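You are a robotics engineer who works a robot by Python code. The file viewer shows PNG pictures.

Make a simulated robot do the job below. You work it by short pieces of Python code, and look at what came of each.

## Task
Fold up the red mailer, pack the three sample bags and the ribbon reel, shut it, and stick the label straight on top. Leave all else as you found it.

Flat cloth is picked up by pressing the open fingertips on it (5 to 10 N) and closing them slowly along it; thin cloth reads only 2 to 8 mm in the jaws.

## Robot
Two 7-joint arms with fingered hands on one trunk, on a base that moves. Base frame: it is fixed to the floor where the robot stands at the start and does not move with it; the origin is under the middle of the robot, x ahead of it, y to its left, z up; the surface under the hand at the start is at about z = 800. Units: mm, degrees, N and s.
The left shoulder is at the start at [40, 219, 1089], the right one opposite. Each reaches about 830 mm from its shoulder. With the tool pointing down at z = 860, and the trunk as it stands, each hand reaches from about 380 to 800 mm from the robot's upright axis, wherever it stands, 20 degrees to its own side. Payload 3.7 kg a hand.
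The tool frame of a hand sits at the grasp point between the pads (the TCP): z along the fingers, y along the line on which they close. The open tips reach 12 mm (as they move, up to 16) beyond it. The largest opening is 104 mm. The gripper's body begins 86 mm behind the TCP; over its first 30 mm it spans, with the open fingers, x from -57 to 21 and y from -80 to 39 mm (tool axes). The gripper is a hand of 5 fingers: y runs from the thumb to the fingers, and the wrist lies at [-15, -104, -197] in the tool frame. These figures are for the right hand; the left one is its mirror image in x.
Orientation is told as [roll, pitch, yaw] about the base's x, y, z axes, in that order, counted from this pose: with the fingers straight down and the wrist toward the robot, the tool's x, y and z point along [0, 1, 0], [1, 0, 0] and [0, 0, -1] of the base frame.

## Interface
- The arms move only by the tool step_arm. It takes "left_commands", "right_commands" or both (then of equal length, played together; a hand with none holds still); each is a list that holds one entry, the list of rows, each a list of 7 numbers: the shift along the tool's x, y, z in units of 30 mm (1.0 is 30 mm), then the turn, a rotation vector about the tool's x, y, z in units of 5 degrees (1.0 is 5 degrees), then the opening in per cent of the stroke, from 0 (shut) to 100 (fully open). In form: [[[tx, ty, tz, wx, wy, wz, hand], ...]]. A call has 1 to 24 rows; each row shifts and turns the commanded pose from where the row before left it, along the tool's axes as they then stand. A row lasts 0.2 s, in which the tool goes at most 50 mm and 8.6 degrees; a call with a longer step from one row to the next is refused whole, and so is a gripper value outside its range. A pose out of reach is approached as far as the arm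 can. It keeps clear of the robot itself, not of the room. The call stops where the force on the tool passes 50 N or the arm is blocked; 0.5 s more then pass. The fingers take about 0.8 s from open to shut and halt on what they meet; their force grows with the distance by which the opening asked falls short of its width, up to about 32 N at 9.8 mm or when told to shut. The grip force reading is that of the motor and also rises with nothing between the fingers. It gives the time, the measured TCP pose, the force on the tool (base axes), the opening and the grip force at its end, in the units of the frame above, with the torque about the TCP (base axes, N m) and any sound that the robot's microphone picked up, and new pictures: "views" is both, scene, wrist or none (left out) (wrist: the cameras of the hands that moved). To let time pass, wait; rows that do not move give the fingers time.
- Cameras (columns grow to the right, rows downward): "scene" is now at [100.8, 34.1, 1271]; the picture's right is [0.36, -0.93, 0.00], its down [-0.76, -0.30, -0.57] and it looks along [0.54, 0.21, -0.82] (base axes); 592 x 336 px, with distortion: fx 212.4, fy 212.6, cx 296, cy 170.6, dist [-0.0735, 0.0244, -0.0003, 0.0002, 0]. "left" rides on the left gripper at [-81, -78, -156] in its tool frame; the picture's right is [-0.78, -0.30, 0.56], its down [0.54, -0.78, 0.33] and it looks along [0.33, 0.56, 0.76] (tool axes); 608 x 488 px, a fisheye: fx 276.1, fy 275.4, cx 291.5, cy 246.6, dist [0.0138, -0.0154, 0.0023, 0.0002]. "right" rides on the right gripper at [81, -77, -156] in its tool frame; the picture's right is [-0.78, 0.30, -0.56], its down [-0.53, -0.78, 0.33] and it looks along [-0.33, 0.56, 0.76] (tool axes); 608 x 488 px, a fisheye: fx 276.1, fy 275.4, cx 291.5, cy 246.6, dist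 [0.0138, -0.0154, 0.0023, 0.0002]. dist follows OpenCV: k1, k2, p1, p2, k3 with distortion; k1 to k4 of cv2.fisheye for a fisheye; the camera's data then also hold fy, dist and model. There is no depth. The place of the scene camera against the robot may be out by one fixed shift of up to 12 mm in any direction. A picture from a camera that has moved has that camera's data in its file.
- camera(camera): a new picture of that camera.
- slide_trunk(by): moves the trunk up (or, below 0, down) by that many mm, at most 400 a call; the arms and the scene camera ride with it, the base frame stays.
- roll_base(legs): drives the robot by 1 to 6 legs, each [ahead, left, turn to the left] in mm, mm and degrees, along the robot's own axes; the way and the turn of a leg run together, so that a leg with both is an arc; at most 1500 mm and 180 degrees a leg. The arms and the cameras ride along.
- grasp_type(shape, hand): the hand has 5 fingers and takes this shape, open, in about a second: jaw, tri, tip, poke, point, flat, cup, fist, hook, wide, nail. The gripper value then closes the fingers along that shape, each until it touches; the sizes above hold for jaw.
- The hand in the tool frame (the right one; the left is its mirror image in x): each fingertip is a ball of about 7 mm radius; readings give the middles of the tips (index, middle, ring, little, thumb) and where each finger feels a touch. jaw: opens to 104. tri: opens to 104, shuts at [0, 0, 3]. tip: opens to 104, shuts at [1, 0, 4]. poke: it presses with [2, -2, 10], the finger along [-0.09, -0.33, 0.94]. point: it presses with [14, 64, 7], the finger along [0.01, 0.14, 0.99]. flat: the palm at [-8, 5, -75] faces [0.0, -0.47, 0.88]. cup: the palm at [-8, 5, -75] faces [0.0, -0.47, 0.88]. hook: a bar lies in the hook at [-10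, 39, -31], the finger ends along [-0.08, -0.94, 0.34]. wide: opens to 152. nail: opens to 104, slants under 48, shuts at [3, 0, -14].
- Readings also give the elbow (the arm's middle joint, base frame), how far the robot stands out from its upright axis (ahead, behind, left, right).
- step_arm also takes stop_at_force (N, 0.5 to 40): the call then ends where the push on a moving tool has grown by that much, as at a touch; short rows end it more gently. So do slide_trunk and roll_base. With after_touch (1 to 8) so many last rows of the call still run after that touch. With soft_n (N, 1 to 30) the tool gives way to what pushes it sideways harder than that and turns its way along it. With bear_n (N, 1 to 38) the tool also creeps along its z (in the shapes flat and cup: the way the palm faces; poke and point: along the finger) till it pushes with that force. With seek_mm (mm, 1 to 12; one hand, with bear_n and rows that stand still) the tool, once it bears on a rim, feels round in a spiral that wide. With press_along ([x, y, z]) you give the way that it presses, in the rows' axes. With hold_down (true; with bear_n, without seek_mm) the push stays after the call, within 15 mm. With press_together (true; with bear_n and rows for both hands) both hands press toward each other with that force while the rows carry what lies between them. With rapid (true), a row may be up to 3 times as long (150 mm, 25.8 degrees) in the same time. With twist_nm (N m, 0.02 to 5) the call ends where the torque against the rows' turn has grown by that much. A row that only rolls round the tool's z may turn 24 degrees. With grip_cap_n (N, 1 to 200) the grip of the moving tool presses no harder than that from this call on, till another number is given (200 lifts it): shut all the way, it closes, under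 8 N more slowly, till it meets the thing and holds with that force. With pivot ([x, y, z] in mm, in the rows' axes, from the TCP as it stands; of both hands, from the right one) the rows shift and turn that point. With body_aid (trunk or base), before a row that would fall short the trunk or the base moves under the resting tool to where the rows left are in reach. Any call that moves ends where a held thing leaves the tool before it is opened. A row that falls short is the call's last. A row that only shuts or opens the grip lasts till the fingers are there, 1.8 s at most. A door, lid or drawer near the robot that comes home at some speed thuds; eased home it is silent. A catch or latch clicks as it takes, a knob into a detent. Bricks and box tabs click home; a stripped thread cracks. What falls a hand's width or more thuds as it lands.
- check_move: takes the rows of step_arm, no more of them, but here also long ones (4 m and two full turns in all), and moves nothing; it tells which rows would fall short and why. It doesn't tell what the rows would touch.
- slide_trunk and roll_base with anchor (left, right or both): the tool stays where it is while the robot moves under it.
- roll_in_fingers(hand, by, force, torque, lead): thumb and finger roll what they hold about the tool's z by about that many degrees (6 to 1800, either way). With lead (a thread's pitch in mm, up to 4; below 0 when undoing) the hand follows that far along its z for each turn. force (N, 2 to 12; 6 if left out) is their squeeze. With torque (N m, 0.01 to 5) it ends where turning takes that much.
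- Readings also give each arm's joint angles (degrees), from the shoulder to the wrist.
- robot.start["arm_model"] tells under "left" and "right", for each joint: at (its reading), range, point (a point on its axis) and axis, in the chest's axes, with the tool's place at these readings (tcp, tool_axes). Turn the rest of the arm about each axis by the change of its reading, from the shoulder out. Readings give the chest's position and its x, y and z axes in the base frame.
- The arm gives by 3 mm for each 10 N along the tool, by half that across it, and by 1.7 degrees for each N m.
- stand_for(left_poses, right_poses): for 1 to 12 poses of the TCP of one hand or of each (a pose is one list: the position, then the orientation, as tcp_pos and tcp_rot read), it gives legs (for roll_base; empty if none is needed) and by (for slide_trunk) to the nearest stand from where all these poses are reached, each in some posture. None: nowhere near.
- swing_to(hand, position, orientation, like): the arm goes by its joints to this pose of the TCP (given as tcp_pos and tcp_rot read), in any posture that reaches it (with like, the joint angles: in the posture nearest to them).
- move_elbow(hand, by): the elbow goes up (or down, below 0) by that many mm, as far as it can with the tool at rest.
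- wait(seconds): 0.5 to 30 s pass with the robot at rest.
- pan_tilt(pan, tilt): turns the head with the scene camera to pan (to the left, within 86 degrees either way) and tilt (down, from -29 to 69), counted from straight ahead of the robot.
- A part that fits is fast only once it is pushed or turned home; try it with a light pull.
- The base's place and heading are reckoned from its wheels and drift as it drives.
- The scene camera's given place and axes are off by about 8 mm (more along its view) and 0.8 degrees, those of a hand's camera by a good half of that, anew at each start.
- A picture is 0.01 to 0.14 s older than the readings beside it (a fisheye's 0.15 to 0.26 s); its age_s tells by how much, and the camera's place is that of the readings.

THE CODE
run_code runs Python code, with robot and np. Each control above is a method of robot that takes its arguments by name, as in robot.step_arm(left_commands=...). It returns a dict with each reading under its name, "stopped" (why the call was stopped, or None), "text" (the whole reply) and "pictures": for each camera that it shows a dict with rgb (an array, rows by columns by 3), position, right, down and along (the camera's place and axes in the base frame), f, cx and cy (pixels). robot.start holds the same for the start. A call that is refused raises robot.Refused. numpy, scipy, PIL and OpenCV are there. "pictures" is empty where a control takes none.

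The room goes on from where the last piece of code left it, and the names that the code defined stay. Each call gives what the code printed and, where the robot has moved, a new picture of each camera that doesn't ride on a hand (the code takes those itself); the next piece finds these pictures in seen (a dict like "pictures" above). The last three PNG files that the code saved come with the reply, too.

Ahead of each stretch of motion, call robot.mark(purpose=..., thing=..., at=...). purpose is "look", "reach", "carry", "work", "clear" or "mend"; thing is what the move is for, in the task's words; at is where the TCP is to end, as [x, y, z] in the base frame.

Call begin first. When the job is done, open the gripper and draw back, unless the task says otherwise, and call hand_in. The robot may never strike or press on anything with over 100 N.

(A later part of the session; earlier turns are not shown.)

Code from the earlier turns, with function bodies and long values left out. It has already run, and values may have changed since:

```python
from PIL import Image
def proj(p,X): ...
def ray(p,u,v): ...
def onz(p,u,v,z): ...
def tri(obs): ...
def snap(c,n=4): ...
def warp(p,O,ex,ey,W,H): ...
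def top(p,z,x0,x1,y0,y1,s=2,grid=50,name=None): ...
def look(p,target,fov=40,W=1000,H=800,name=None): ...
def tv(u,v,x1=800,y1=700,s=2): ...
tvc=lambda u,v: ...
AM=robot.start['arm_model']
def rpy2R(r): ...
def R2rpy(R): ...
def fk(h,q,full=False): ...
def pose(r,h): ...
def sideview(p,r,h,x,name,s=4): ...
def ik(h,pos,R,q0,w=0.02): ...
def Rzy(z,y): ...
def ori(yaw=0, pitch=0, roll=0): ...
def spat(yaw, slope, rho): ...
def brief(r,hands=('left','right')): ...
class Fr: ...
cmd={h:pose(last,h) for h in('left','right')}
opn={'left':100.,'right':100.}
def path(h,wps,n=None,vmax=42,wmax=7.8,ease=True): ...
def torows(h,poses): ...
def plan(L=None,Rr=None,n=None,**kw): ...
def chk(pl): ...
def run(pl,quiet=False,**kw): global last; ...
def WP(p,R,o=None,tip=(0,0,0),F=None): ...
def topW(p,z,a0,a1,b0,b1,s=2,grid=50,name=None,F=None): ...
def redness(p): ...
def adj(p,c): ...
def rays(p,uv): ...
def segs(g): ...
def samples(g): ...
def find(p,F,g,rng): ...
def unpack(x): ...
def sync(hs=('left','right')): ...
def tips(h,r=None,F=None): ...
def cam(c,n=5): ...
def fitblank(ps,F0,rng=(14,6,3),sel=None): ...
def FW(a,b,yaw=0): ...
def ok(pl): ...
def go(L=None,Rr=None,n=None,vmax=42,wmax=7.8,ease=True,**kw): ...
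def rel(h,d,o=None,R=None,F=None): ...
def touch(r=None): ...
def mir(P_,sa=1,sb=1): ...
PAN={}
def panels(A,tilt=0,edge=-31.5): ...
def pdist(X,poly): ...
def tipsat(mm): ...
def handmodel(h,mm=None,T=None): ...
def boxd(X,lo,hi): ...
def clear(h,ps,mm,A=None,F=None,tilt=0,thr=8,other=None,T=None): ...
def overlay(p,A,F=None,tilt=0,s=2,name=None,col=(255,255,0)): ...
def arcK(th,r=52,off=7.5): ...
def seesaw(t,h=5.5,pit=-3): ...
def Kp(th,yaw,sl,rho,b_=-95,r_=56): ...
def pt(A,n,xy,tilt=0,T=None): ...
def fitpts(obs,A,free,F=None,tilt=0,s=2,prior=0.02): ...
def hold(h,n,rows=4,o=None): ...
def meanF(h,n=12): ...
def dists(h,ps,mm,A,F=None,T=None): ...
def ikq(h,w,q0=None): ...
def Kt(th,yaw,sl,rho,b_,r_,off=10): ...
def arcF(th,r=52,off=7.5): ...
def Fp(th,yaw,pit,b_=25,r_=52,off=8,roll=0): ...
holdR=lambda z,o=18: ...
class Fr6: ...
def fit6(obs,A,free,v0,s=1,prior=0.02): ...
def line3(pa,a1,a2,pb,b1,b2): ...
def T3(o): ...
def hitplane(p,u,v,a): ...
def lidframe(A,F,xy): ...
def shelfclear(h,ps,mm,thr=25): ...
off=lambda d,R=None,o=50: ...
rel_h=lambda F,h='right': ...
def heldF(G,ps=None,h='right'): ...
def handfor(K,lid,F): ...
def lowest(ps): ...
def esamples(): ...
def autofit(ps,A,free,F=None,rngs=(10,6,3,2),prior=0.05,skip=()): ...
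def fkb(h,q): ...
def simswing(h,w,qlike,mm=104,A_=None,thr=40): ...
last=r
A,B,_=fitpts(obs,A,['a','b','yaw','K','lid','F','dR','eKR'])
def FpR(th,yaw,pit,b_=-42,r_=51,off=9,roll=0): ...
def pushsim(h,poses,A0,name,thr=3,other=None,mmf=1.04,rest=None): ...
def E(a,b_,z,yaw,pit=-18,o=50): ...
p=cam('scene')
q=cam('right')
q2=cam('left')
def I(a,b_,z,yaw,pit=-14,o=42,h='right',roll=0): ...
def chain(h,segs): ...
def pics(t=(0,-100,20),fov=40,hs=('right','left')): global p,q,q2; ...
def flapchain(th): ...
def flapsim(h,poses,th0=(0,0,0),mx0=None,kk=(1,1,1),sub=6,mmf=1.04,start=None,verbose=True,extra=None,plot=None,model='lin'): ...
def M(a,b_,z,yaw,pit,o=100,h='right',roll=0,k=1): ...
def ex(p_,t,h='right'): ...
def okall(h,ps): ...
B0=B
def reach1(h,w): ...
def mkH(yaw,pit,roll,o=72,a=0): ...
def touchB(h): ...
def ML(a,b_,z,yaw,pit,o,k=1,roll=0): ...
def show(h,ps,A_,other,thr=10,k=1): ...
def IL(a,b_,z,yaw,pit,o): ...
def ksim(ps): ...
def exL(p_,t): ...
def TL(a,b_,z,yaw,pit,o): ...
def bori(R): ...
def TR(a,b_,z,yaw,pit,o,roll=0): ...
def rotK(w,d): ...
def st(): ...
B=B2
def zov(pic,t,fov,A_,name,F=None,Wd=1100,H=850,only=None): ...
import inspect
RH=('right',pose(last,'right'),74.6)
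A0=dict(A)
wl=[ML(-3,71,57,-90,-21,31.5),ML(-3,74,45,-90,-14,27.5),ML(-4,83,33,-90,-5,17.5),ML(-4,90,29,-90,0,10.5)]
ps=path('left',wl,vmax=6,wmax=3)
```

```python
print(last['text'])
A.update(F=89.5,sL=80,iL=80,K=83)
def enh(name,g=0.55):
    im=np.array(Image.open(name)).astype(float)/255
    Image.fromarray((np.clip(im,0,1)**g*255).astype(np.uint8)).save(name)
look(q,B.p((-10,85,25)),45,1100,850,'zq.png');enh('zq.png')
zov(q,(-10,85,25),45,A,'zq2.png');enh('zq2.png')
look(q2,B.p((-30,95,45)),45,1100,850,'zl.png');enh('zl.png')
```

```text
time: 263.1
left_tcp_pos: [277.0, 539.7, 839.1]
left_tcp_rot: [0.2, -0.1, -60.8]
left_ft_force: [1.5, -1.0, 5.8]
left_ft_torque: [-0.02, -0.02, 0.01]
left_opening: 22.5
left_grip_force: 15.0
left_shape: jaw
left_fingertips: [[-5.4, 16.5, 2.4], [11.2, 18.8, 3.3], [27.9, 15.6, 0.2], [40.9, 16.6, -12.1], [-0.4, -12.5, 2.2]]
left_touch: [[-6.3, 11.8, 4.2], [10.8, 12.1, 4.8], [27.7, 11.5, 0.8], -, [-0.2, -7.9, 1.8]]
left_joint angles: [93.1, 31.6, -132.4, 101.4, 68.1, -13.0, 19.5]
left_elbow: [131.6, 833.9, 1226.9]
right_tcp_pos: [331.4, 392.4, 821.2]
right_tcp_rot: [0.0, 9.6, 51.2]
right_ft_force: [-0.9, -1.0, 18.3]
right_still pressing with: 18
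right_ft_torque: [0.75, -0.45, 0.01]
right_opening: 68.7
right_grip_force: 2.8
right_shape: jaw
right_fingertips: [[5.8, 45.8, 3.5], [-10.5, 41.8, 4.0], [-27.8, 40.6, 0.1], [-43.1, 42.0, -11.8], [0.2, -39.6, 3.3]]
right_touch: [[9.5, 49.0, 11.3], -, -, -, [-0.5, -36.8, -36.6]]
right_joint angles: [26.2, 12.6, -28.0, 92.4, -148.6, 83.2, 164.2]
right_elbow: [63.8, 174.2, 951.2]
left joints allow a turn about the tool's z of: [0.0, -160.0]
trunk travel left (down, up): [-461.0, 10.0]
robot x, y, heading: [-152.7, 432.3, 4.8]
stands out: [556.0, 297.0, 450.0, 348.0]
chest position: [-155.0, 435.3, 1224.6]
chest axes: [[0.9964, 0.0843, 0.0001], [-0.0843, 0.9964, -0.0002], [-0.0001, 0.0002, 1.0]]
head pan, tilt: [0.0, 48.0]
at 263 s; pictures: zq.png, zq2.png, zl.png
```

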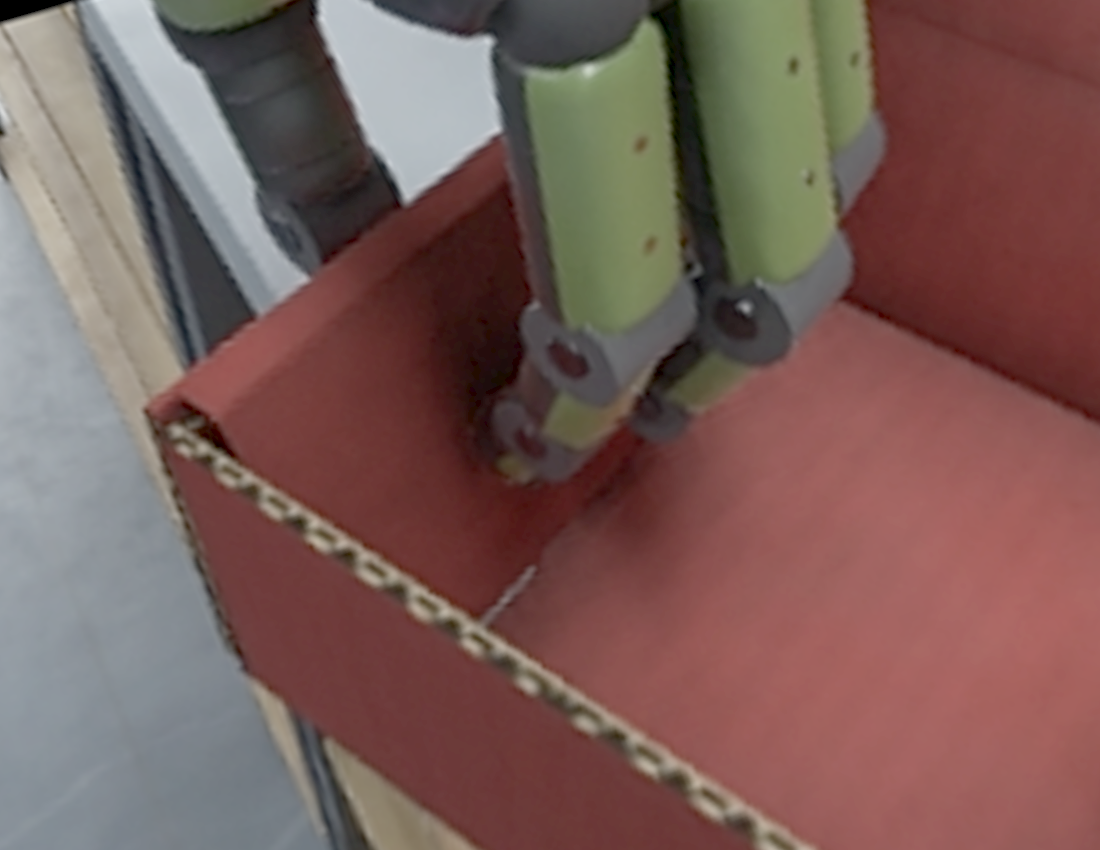

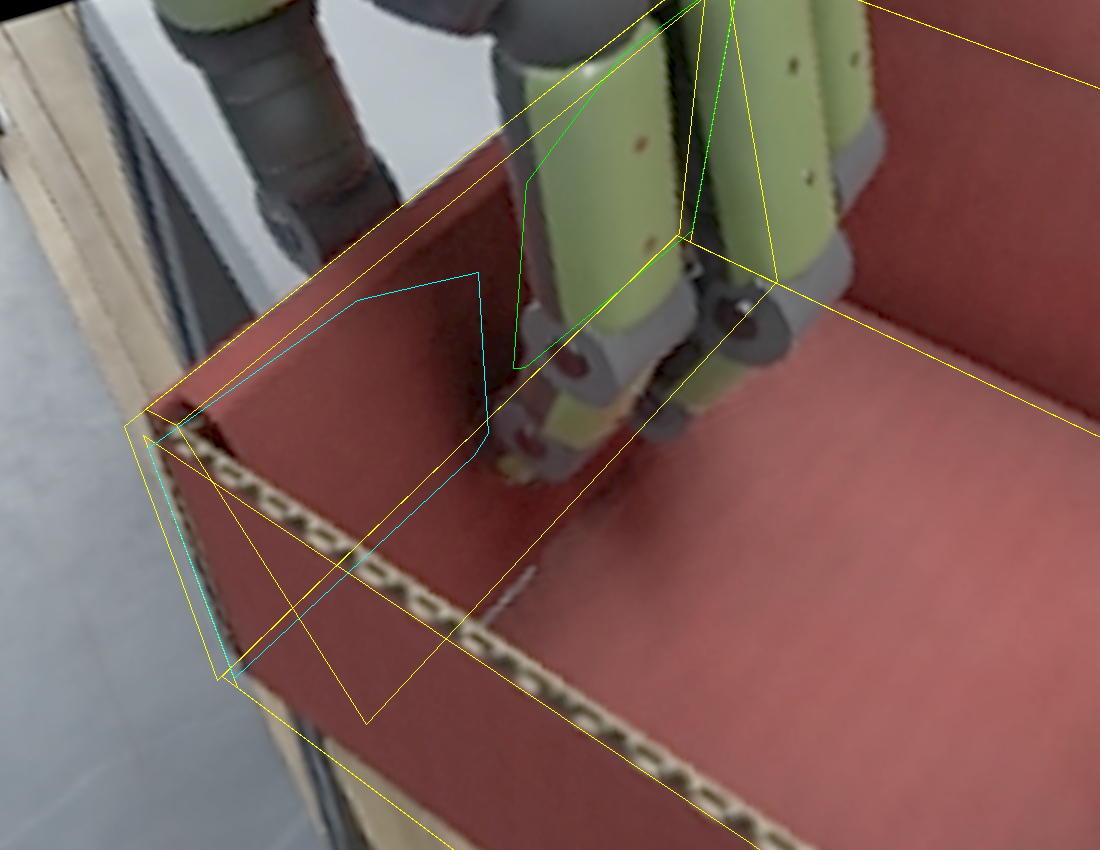

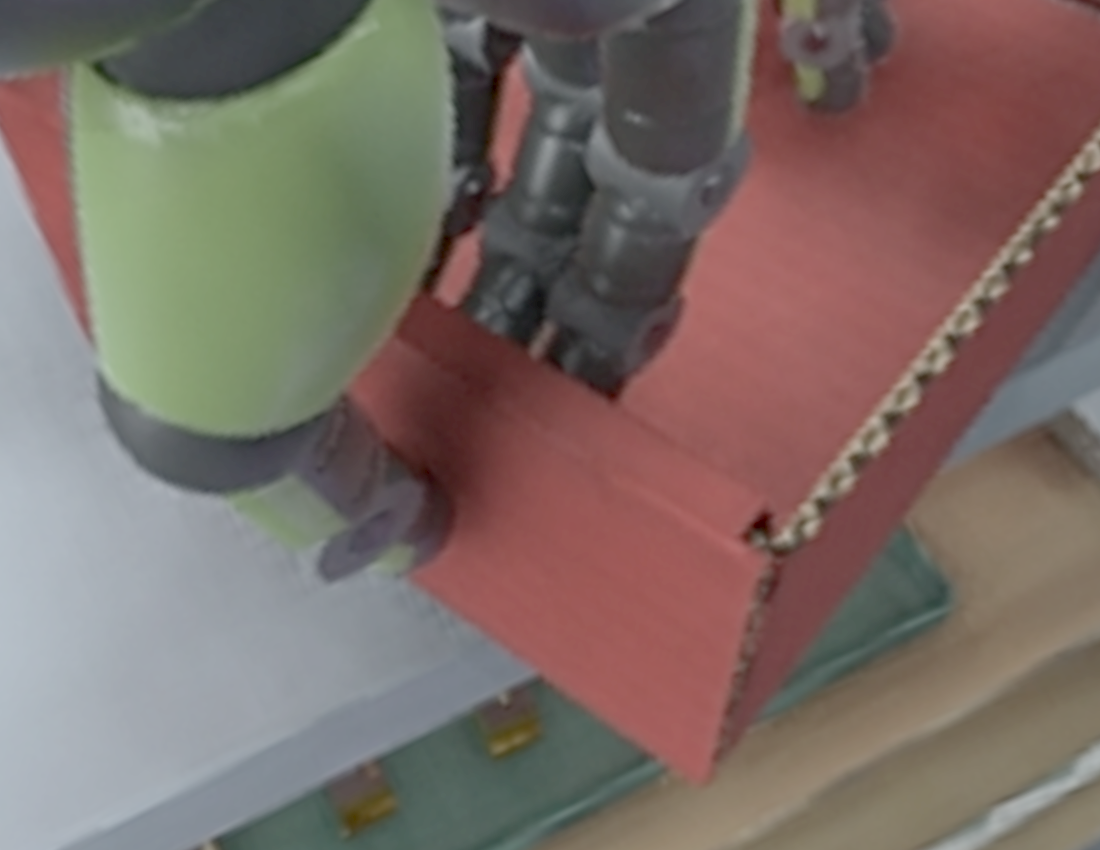

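```python
v=look(q,B.p((-10,85,25)),45,1100,850)
def hitB(v,uv,ax,val,F=None):
    F=F or B;d=F.R.T@np.array(ray(v,*uv)).ravel();o=F.inv(v['position']);t=(val-o[ax])/d[ax];return np.round(o+t*d,1)
print('cam',B.inv(v['position']))
for z_ in (0,3,6): print(z_,hitB(v,(535,568),2,z_),hitB(v,(483,625),2,z_))
print('tab end a=-21.5',hitB(v,(535,568),0,-21.5), hitB(v,(535,568),0,-20))
for nm,uv in dict(spine0=(150,410),spine1=(188,402),inner=(240,460),Ftop=(170,432),obot=(243,668)).items():
    print(nm,[hitB(v,uv,0,a_) for a_ in (-66,-64,-62)])
print('Kcrease',hitB(v,(850,300),2,0),hitB(v,(1099,420),2,0))
```

```text
cam [-121.84681966    1.23676073  187.49086569]
0 [-20.1  80.7   0. ] [-34.2  80.7   0. ]
3 [-21.7  79.4   3. ] [-35.6  79.4   3. ]
6 [-23.3  78.1   6. ] [-37.   78.1   6. ]
tab end a=-21.5 [-21.5  79.5   2.7] [-20.   80.7  -0.1]
spine0 [array([-66. , 103.4,  67.1]), array([-64. , 107.1,  62.7]), array([-62. , 110.7,  58.4])]
spine1 [array([-66. ,  94.6,  74.4]), array([-64. ,  98. ,  70.4]), array([-62. , 101.3,  66.3])]
inner [array([-66. ,  87.6,  69.2]), array([-64. ,  90.7,  64.9]), array([-62. ,  93.8,  60.7])]
Ftop [array([-66. , 100.6,  65. ]), array([-64. , 104.1,  60.6]), array([-62. , 107.7,  56.2])]
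obot [array([-66. , 102.3,   7.5]), array([-64. , 105.9,   1. ]), array([-62. , 109.6,  -5.4])]
Kcrease [70.4 69.3 -0. ] [69.7 16.5  0. ]
at 263 s; pictures: none, as the robot has not moved
```

```python
vl=look(q2,B.p((-45,102,62)),22,1100,850,'zl.png');enh('zl.png')
vr=look(q,B.p((-45,102,62)),22,1100,850,'zq.png');enh('zq.png')
print(B.inv(vl['position']),B.inv(vr['position']))
```

```text
[-95.30221087 179.69084593 187.66135107] [-121.84681966    1.23676073  187.49086569]
at 263 s; pictures: zl.png, zq.png
```

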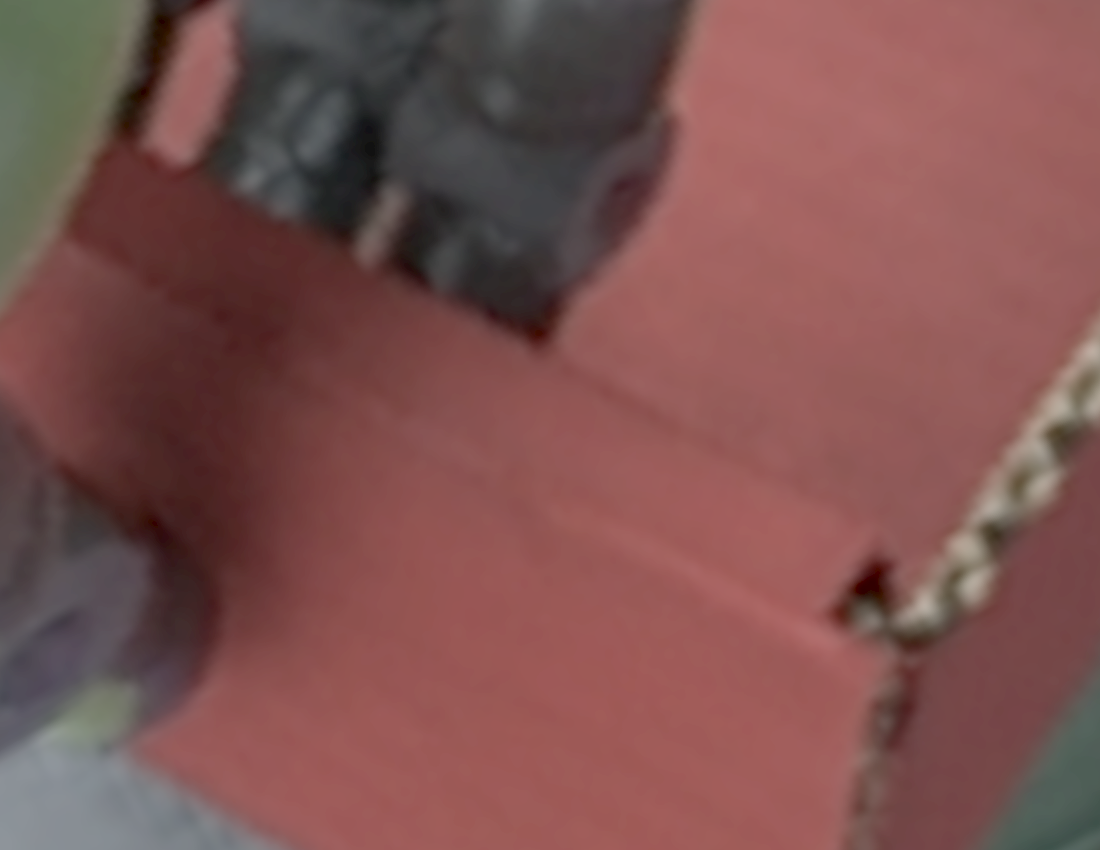

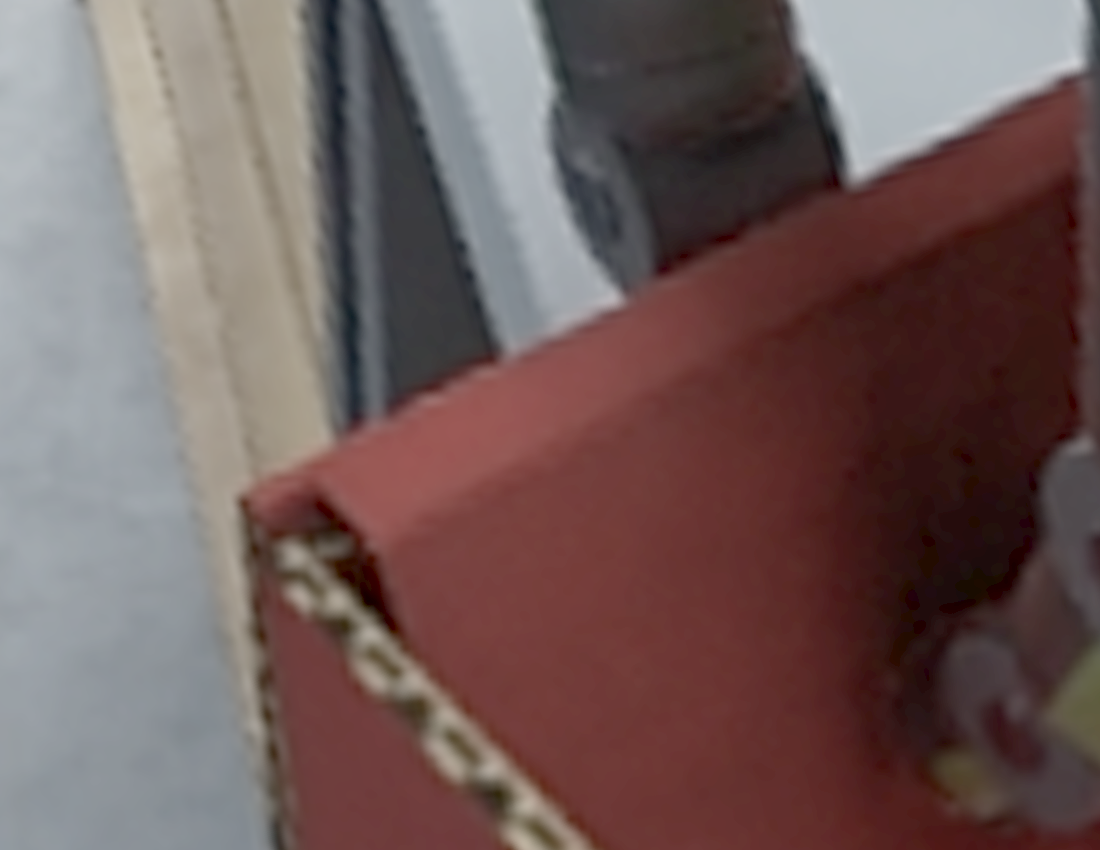

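```python
def bz(v1,uv1,v2,uv2):
    o1=B.inv(v1['position']);o2=B.inv(v2['position']);d1=B.R.T@ray(v1,*uv1);d2=B.R.T@ray(v2,*uv2)
    t=np.linalg.solve(np.c_[d1[1:],-d2[1:]],(o2-o1)[1:]);return np.round(o1+t[0]*d1,1),np.round(o2+t[1]*d2,1)
print('outer top',bz(vl,(780,615),vr,(420,398)))
print('inner hinge',bz(vl,(800,485),vr,(470,485)))
print('spine front outer',bz(vl,(832,612),vr,(318,497)))
print('spine front inner',bz(vl,(880,535),vr,(378,555)))
print('F top corner',bz(vl,(890,635),vr,(292,555)))
print('oL front top corner',bz(vl,(890,660),vr,(248,497)))
```

```text
outer top (array([-62.5, 107.1,  64.2]), array([-51.3, 107.1,  64.2]))
inner hinge (array([-59.2,  99.3,  63.9]), array([-53.2,  99.3,  63.9]))
spine front outer (array([-64.3, 104.8,  63. ]), array([-60.6, 104.8,  63. ]))
spine front inner (array([-64. ,  98.9,  62.6]), array([-60.3,  98.9,  62.6]))
F top corner (array([-67.1, 103.3,  61.1]), array([-63.7, 103.3,  61.1]))
oL front top corner (array([-68.5, 106.4,  64.2]), array([-64.6, 106.4,  64.2]))
at 263 s; pictures: none, as the robot has not moved
```

```python
print(B.inv(cmd['left'][0]),B.inv(pose(last,'left')[0]))
a0_=B.inv(cmd['left'][0])[0]
ps=path('left',[WP([a0_,103.5,37],ori(-90,-5),4,F=B),WP([a0_,105.5,38],ori(-90,-9),0,F=B)],n=6)
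ps+= [ps[-1]]*2
robot.mark(purpose='work',thing='red mailer (press the left inner wall out against the ears)',at=[float(v) for v in ps[-1][0]])
r=run({'left':ps})
st()
pics((0,60,40),35)
look(q,B.p((-10,85,25)),45,1100,850,'zq.png');enh('zq.png')
```

```text
[-14.965875 102.289375  33.170625] [-15.50945606 101.00114141  35.9       ]
left W [-153.6   64.5   35. ] err [ 1.   0.2 -3. ] 0.4 F [ 2.4 -0.1  0.3] open 13.9 grip 32.0
time: 265.2 | left_mean force: [1.86, -1.05, 0.14] | left_touch: [[-8.7, 6.7, 2.7], [11.5, 6.5, 1.2], [26.6, 6.9, -2.7], [41.7, 8.6, -13.1], [-1.0, -2.9, -0.1]] | right_mean force: [-1.46, -0.4, 17.63] | right_still pressing with: 18 | right_touch: [[9.6, 48.2, 10.9], [-8.1, 40.5, 11.6], -, -, [-1.8, -37.8, -37.5]] | left joints allow a turn about the tool's z of: [10.0, -120.0]
left [[-23.4, 94.4, 34.0], [-3.9, 93.0, 34.6], [13.7, 93.6, 38.6], [28.6, 93.6, 48.5], [-14.5, 111.3, 33.0]] [[-22.7, 98.3, 33.3], [-2.5, 98.6, 34.8], [12.6, 98.8, 38.8], [27.6, 98.6, 49.3], [-15.0, 108.2, 34.7]] F [ 2.1 -1.1  0.3] T [ 0.06 -0.01 -0.04]
right [[-0.7, -31.4, 7.4], [1.6, -48.0, 7.7], [4.9, -64.2, 12.4], [14.7, -78.1, 23.6], [-78.8, -69.1, 22.7]] [[-1.1, -27.4, -0.3], [-1.6, -46.7, 0.4], None, None, [-67.9, -66.4, 62.1]] F [ 0.  -0.4 17.3] T [ 0.47 -0.76  0.01]
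at 266 s; pictures: scene, r.png, l.png, zq.png
```

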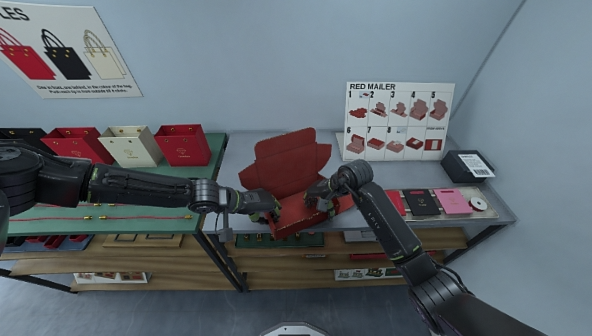

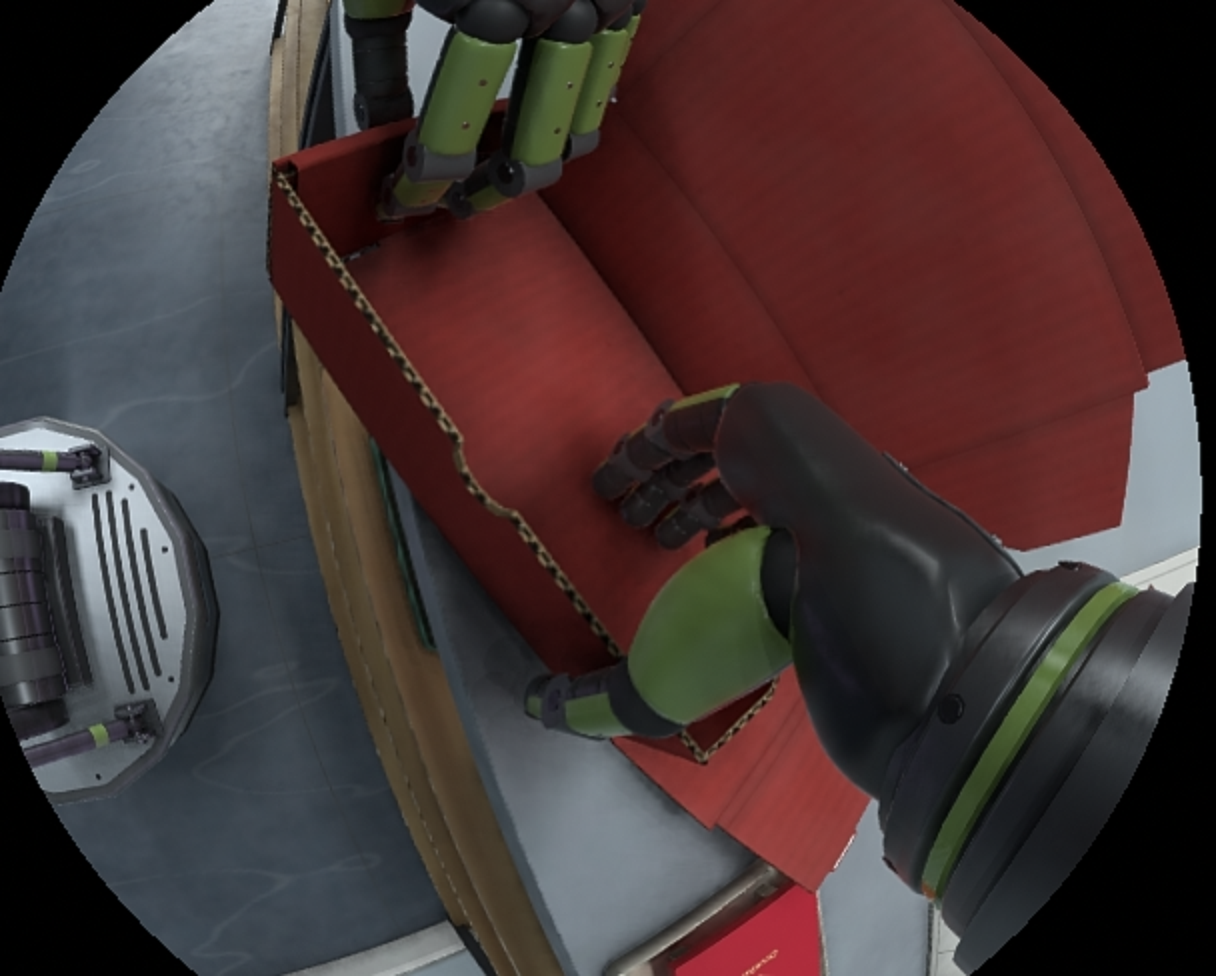

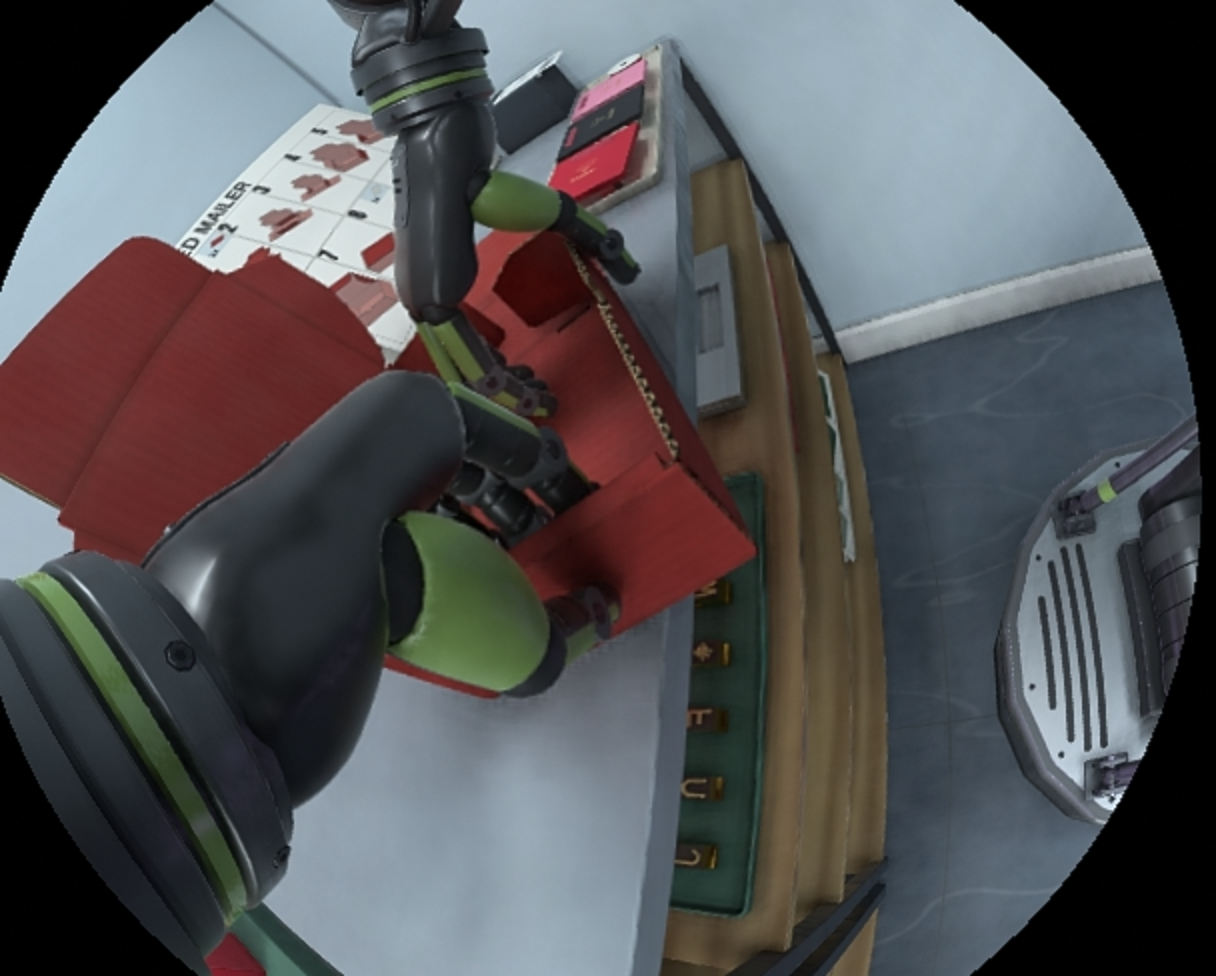

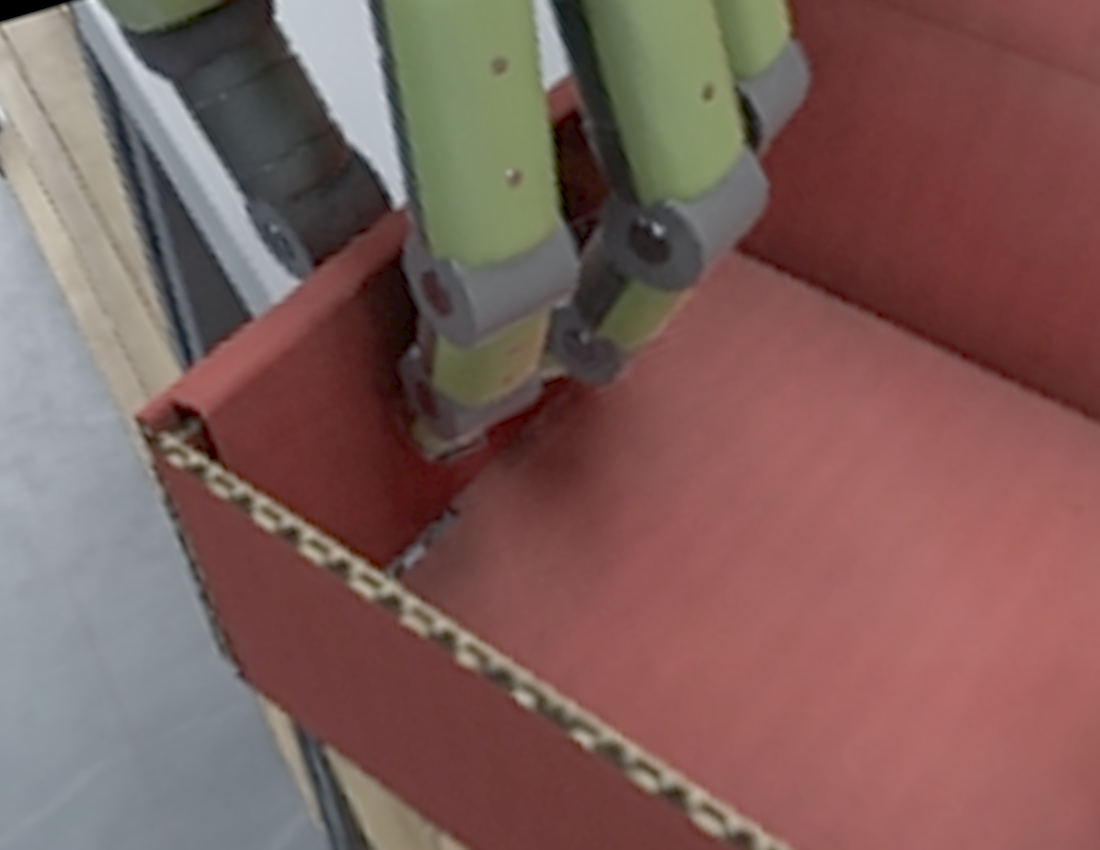

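```python
sync(('left',))
c_=B.inv(cmd['left'][0])
ps=path('left',[WP(c_+[0,0,-4],ori(-90,-3),0,F=B),WP(c_+[0,0,-8],ori(-90,3),0,F=B)],n=6)
ps+= [ps[-1]]*2
robot.mark(purpose='work',thing='red mailer (press the left inner wall down till its tabs click)',at=[float(v) for v in ps[-1][0]])
r=run({'left':ps})
st()
pics((0,60,40),35)
look(q,B.p((-10,85,25)),45,1100,850,'zq.png');enh('zq.png')
```

```text
left W [-154.6   63.3   34.5] err [-1.  -1.2  7.5] 0.7 F [-2.4  1.8 11.3] open 9.2 grip 31.8
time: 267.5 | left_mean force: [-1.67, 2.65, 11.04] | left_touch: [[-5.8, 4.7, 3.4], [10.4, 4.9, 2.2], [26.8, 4.5, -1.0], -, [0.9, -4.1, 0.5]] | right_mean force: [-0.18, -0.29, 17.21] | right_still pressing with: 18 | right_touch: [[8.9, 47.7, 11.2], -, -, -, [-0.9, -37.9, -36.3]] | left joints allow a turn about the tool's z of: [0.0, 0.0] | heard: click, click
left [[-21.2, 95.2, 31.3], [-5.2, 95.1, 32.3], [11.4, 95.1, 36.0], [26.8, 92.5, 46.8], [-14.4, 114.0, 34.2]] [[-21.2, 100.1, 30.9], [-5.0, 99.9, 32.0], [11.4, 100.2, 35.1], None, [-14.5, 108.7, 34.2]] F [-1.5  2.6 11.3] T [-0.06  0.03 -0.07]
right [[-2.5, -31.8, 7.8], [0.1, -48.9, 8.3], [3.6, -64.7, 13.2], [13.5, -77.7, 24.7], [-79.3, -68.8, 22.9]] [[-1.7, -28.1, -0.1], None, None, None, [-69.0, -65.5, 61.2]] F [-0.6  0.1 19.4] T [ 0.48 -0.74 -0.01]
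at 268 s; pictures: scene, r.png, l.png, zq.png
```

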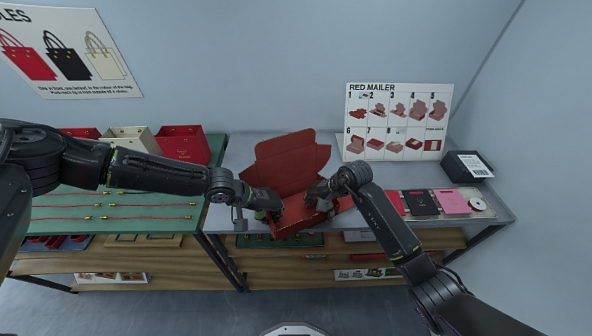

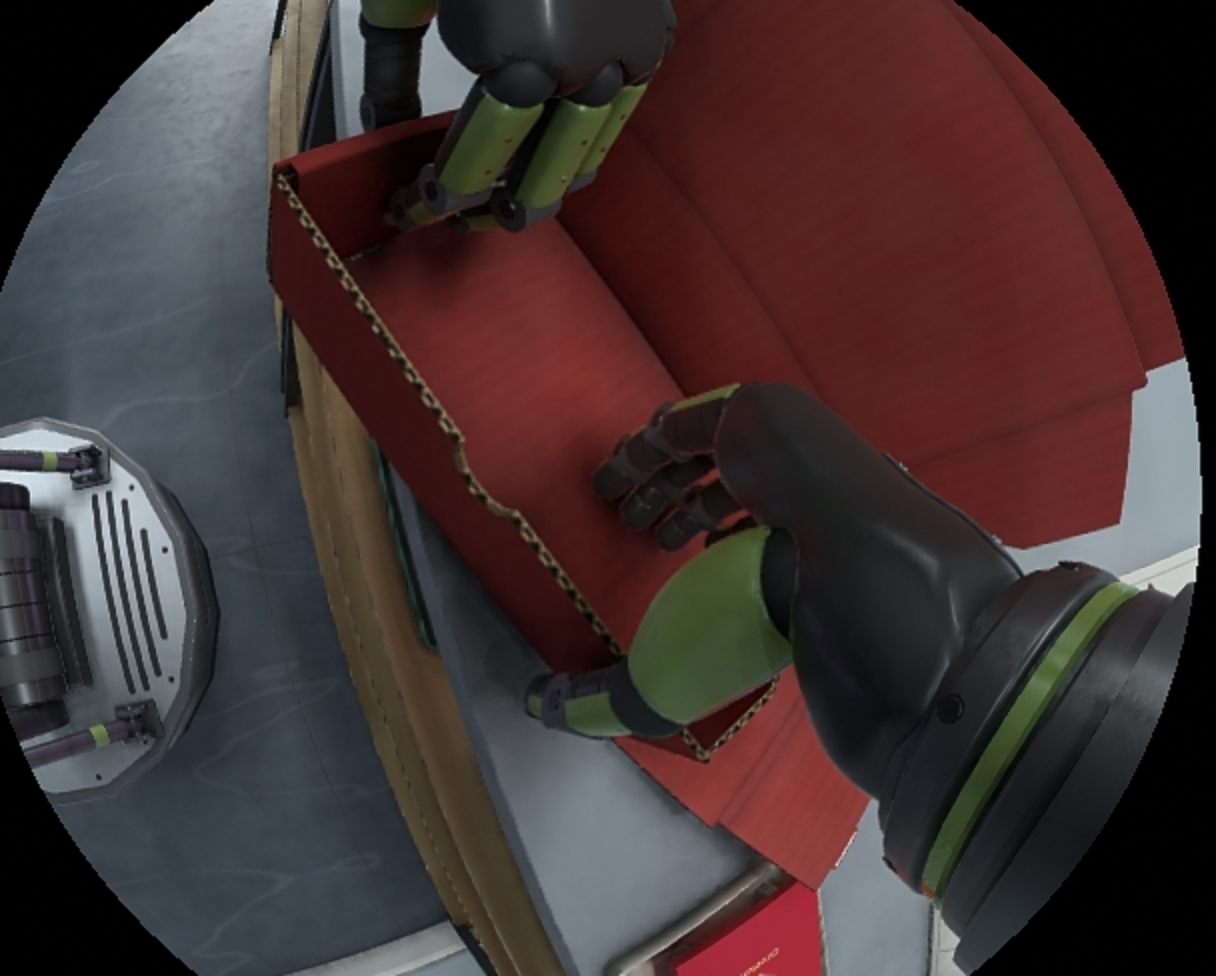

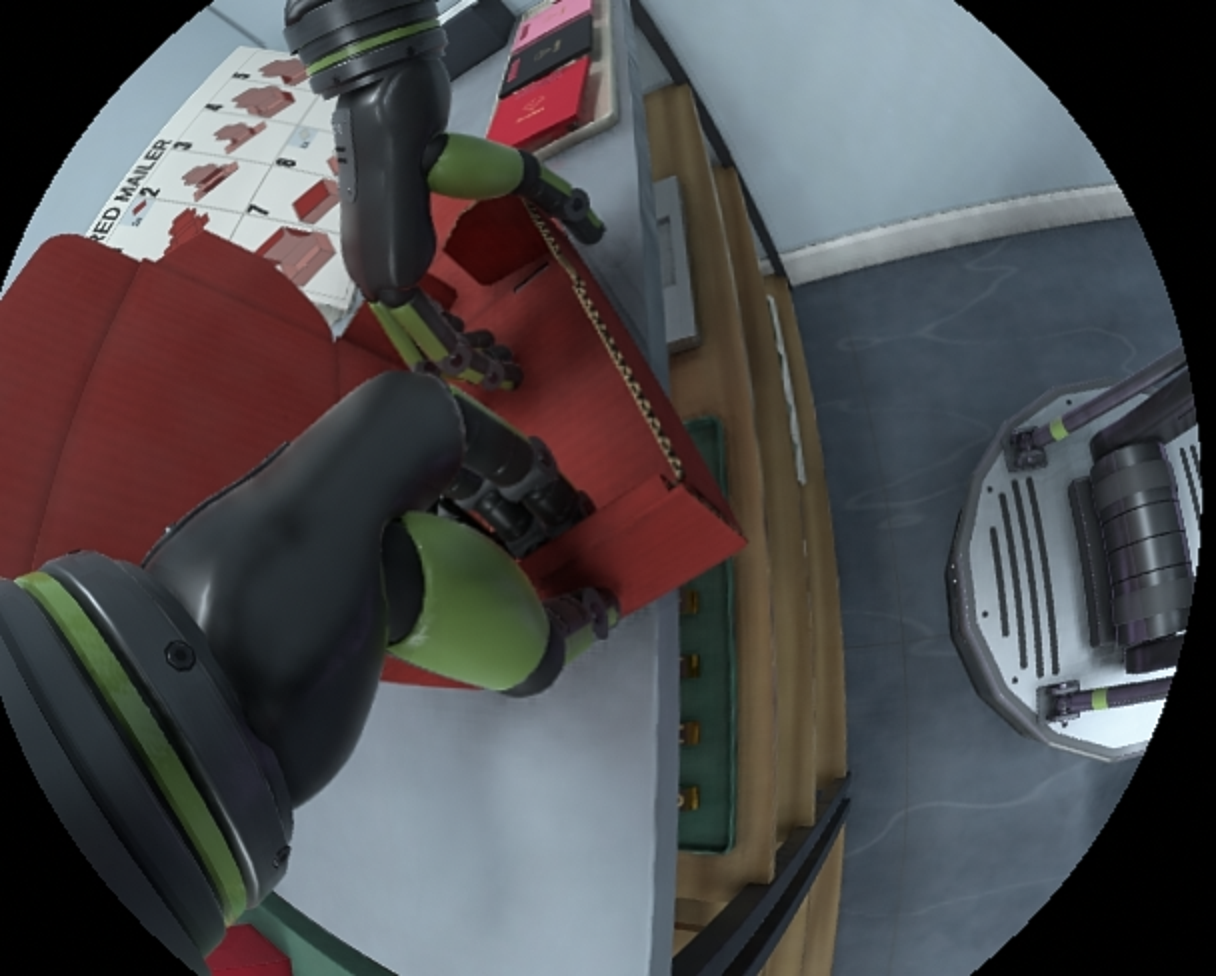

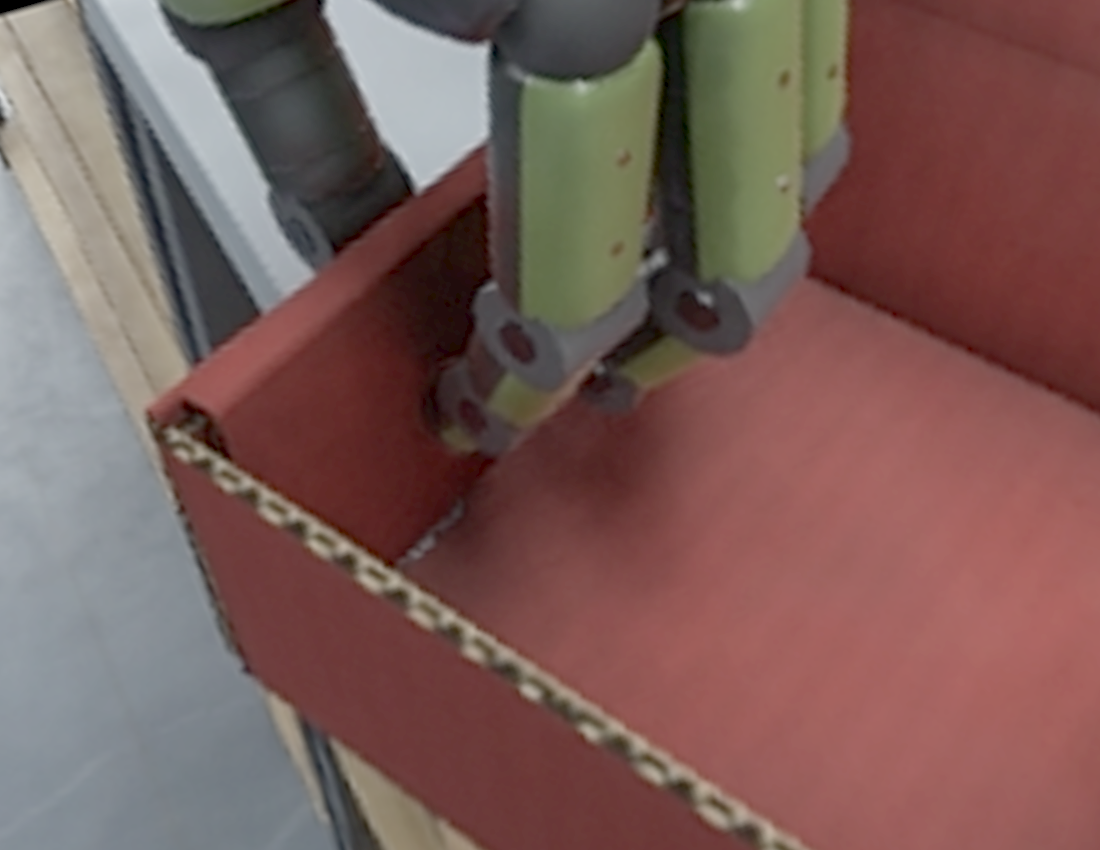

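```python
A.update(sL=90,iL=90,oL=90,eFL=90,eKL=90,F=88.5,K=83)
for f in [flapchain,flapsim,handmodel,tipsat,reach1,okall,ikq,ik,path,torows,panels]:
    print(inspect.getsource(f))
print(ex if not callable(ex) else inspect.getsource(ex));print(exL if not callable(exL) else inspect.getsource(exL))
```

```text
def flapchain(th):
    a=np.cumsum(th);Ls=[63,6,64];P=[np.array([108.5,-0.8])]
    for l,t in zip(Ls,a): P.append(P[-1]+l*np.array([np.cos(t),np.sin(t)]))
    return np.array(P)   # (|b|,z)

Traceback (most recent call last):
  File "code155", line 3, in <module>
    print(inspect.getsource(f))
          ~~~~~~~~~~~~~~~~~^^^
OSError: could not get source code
at 268 s; pictures: none, as the robot has not moved
```

```python
def desc(h,w,F=None):
    F=F or B;T=tipsat(w[2]*1.04)*([-1,1,1] if h=='left' else 1)
    return f"idx {np.round(F.inv(w[0]+w[1]@T[0]))} mid {np.round(F.inv(w[0]+w[1]@T[1]))} thb {np.round(F.inv(w[0]+w[1]@T[4]))} ori {np.round(R2rpy(F.R.T@w[1]))} o {w[2]:.0f}"
for nm in ['phA','phB','a1','a2','a3']:
    print(nm)
    try:
        for w in globals()[nm][::(1 if nm.startswith('ph') else 3)]: print('  ',desc('left',w,B0 if 0 else B))
    except Exception as e: print(e)
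print(AM['right']['range'])
def marg(h,q):
    rg=np.array(AM[h]['range']);m=np.minimum(q-rg[:,0],rg[:,1]-q);return int(m.argmin()+1),round(float(m.min()))
qR=np.array(last['right_joint angles']);qL=np.array(last['left_joint angles'])
for yawB in (0,-10,-20):
  for a_,b_ in ((-60,0),(-30,0),(-60,60),(-60,-50)):
    Fx=FW(a_,b_,yawB);s=f'yaw {yawB} a {a_} b {b_}: '
    w=WP([-15,105,35],ori(-90,0),0,F=Fx);q_,e,er=ikq('left',w,qL);s+=f'L e{e:.0f} {marg("left",q_)} | R '
    q0=qR
    for (bb,zz,pit) in ((-105,35,0),(-95,60,-25),(-120,100,-47),(-170,100,-65),(-220,70,-65)):
        w=WP([-15,bb,zz],ori(90,pit),0,F=Fx);q0,e,er=ikq('right',w,q0);s+=f' e{e:.0f}/{er:.0f} {marg("right",q0)}'
    print(s)
```

```text
phA
   idx [-13. 159.  87.] mid [  3. 159.  86.] thb [ -8. 192.  41.] ori [  0. -55. -89.] o 40
   idx [-15. 178.  71.] mid [  2. 179.  70.] thb [-11. 206.  22.] ori [  0. -61. -86.] o 40
   idx [-15. 178.  58.] mid [  2. 179.  57.] thb [-12. 205.   6.] ori [ -0. -63. -84.] o 42
   idx [-15. 162.  59.] mid [  1. 163.  58.] thb [-12. 190.   5.] ori [ -0. -63. -84.] o 44
phB
   idx [-17. 160.  48.] mid [ -1. 161.  47.] thb [-14. 181.   0.] ori [ -0. -67. -84.] o 36
   idx [-17. 157.  57.] mid [ -0. 158.  57.] thb [-13. 181.  11.] ori [  0. -63. -85.] o 36
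   idx [-16. 149.  73.] mid [  1. 149.  72.] thb [-12. 177.  24.] ori [  0. -60. -86.] o 40
   idx [-15. 134.  83.] mid [  2. 134.  82.] thb [-11. 168.  37.] ori [  0. -54. -88.] o 41
   idx [-13. 116.  90.] mid [  3. 116.  89.] thb [ -8. 154.  47.] ori [  0. -49. -90.] o 41
   idx [-12.  99.  93.] mid [ 4. 98. 92.] thb [ -5. 139.  52.] ori [  0. -46. -92.] o 41
a1
   idx [-12. 162.  75.] mid [  5. 162.  75.] thb [ -6. 184.  47.] ori [  0. -53. -91.] o 20
a2
   idx [-12. 168.  67.] mid [  4. 168.  66.] thb [ -7. 196.  33.] ori [  0. -51. -89.] o 28
   idx [-15. 161.  60.] mid [  2. 162.  60.] thb [-12. 190.   5.] ori [ -0. -63. -84.] o 46
a3
   idx [-16. 171.  53.] mid [  1. 172.  52.] thb [-13. 198.  -1.] ori [  0. -64. -84.] o 44
[[-66.0, 170.0], [-23.0, 147.0], [-147.0, 147.0], [2.0, 144.0], [-164.0, 164.0], [-115.0, 115.0], [-172.0, 172.0]]
yaw 0 a -60 b 0: L e0 (5, 48) | R  e0/0 (6, 25) e0/0 (6, 24) e0/0 (6, 16) e7/2 (6, 5) e22/7 (6, 5)
yaw 0 a -30 b 0: L e0 (5, 46) | R  e0/0 (6, 27) e0/0 (6, 24) e0/0 (6, 15) e18/6 (4, 6) e32/10 (4, 5)
yaw 0 a -60 b 60: L e0 (5, 44) | R  e0/0 (2, 28) e0/0 (2, 28) e0/0 (6, 21) e0/0 (4, 7) e13/4 (4, 6)
yaw 0 a -60 b -50: L e0 (2, 50) | R  e0/0 (6, 23) e0/0 (6, 20) e0/0 (6, 11) e15/4 (6, 3) e31/9 (6, 4)
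yaw -10 a -60 b 0: L e0 (5, 45) | R  e0/0 (6, 29) e0/0 (6, 32) e0/0 (6, 26) e0/0 (6, 14) e0/0 (6, 8)
yaw -10 a -30 b 0: L e0 (4, 36) | R  e0/0 (6, 30) e0/0 (6, 32) e0/0 (6, 25) e0/0 (6, 13) e4/1 (4, 6)
yaw -10 a -60 b 60: L e0 (5, 43) | R  e0/0 (2, 31) e0/0 (2, 30) e0/0 (2, 29) e0/0 (6, 21) e0/0 (6, 15)
yaw -10 a -60 b -50: L e0 (2, 43) | R  e0/0 (6, 27) e0/0 (6, 28) e0/0 (6, 21) e0/0 (6, 9) e3/1 (6, 2)
yaw -20 a -60 b 0: L e0 (4, 32) | R  e0/0 (6, 33) e0/0 (2, 37) e0/0 (2, 34) e0/0 (6, 26) e0/0 (6, 20)
yaw -20 a -30 b 0: L e6 (4, 6) | R  e0/0 (6, 34) e0/0 (2, 35) e0/0 (2, 33) e0/0 (6, 25) e0/0 (6, 19)
yaw -20 a -60 b 60: L e0 (4, 31) | R  e0/0 (5, 31) e0/0 (2, 32) e0/0 (2, 30) e0/0 (2, 28) e0/0 (6, 27)
yaw -20 a -60 b -50: L e0 (4, 28) | R  e0/0 (6, 32) e0/0 (6, 38) e0/0 (6, 32) e0/0 (6, 21) e0/0 (6, 14)
at 268 s; pictures: none, as the robot has not moved
```

```python
def MF(F,a,b_,z,yaw,pit,o,h='right',k=1,roll=0):
    t=tipsat(o*1.04)[k]*([-1,1,1] if h=='left' else 1);return WP([a,b_,z],ori(yaw,pit,roll),o,t,F)
for yawB in (0,-5,-10):
  for a_,b_ in ((-70,0),(-70,30),(-70,60)):
    Fx=FW(a_,b_,yawB);s=f'yaw {yawB} a {a_} b {b_}: '
    w=MF(Fx,0,45,7,-90,12,70,'left');q_,e,er=ikq('left',w,qL);s+=f'L e{e:.0f} {marg("left",q_)} | R '
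    q0=qR
    for (bb,zz,pit,o) in ((-93,30,0,0),(-72,68,-25,33),(-110,100,-45,38),(-190,75,-50,30),(-235,45,-50,20)):
        w=MF(Fx,-3,bb,zz,90,pit,o);q0,e,er=ikq('right',w,q0);s+=f' e{e:.0f}/{er:.0f} {marg("right",q0)}'
    print(s, clear('right',w,21,thr=30))
```

```text
yaw 0 a -70 b 0: L e0 (3, 42) | R  e0/0 (6, 25) e0/0 (6, 24) e0/0 (6, 16) e4/1 (4, 6) e17/5 (4, 5) table:thb 14, tray:thb -13
yaw 0 a -70 b 30: L e0 (3, 42) | R  e0/0 (6, 27) e0/0 (6, 26) e0/0 (6, 18) e0/0 (6, 10) e12/4 (4, 6) table:thb 14, tray:thb -7
yaw 0 a -70 b 60: L e0 (3, 43) | R  e0/0 (2, 28) e0/0 (6, 28) e0/0 (6, 21) e0/0 (6, 13) e7/2 (4, 6) table:thb 14, tray:thbP 6
yaw -5 a -70 b 0: L e0 (3, 44) | R  e0/0 (6, 27) e0/0 (6, 28) e0/0 (6, 21) e0/0 (6, 12) e2/1 (4, 6) table:thb 14, tray:thb -13
yaw -5 a -70 b 30: L e0 (3, 44) | R  e0/0 (6, 29) e0/0 (6, 30) e0/0 (6, 23) e0/0 (6, 15) e0/0 (6, 10) table:thb 14, tray:thb -7
yaw -5 a -70 b 60: L e0 (3, 45) | R  e0/0 (2, 30) e0/0 (2, 30) e0/0 (6, 26) e0/0 (6, 18) e0/0 (6, 14) table:thb 14, tray:thbP 8
yaw -10 a -70 b 0: L e0 (2, 44) | R  e0/0 (6, 30) e0/0 (6, 32) e0/0 (6, 26) e0/0 (6, 17) e0/0 (6, 13) table:thb 14, tray:thb -13
yaw -10 a -70 b 30: L e0 (3, 46) | R  e0/0 (6, 31) e0/0 (2, 33) e0/0 (6, 29) e0/0 (6, 20) e0/0 (6, 16) table:thb 14, tray:thb -6
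yaw -10 a -70 b 60: L e0 (3, 46) | R  e0/0 (2, 31) e0/0 (2, 31) e0/0 (2, 31) e0/0 (6, 23) e0/0 (6, 19) table:thb 14, tray:wrist 8
at 268 s; pictures: none, as the robot has not moved
```

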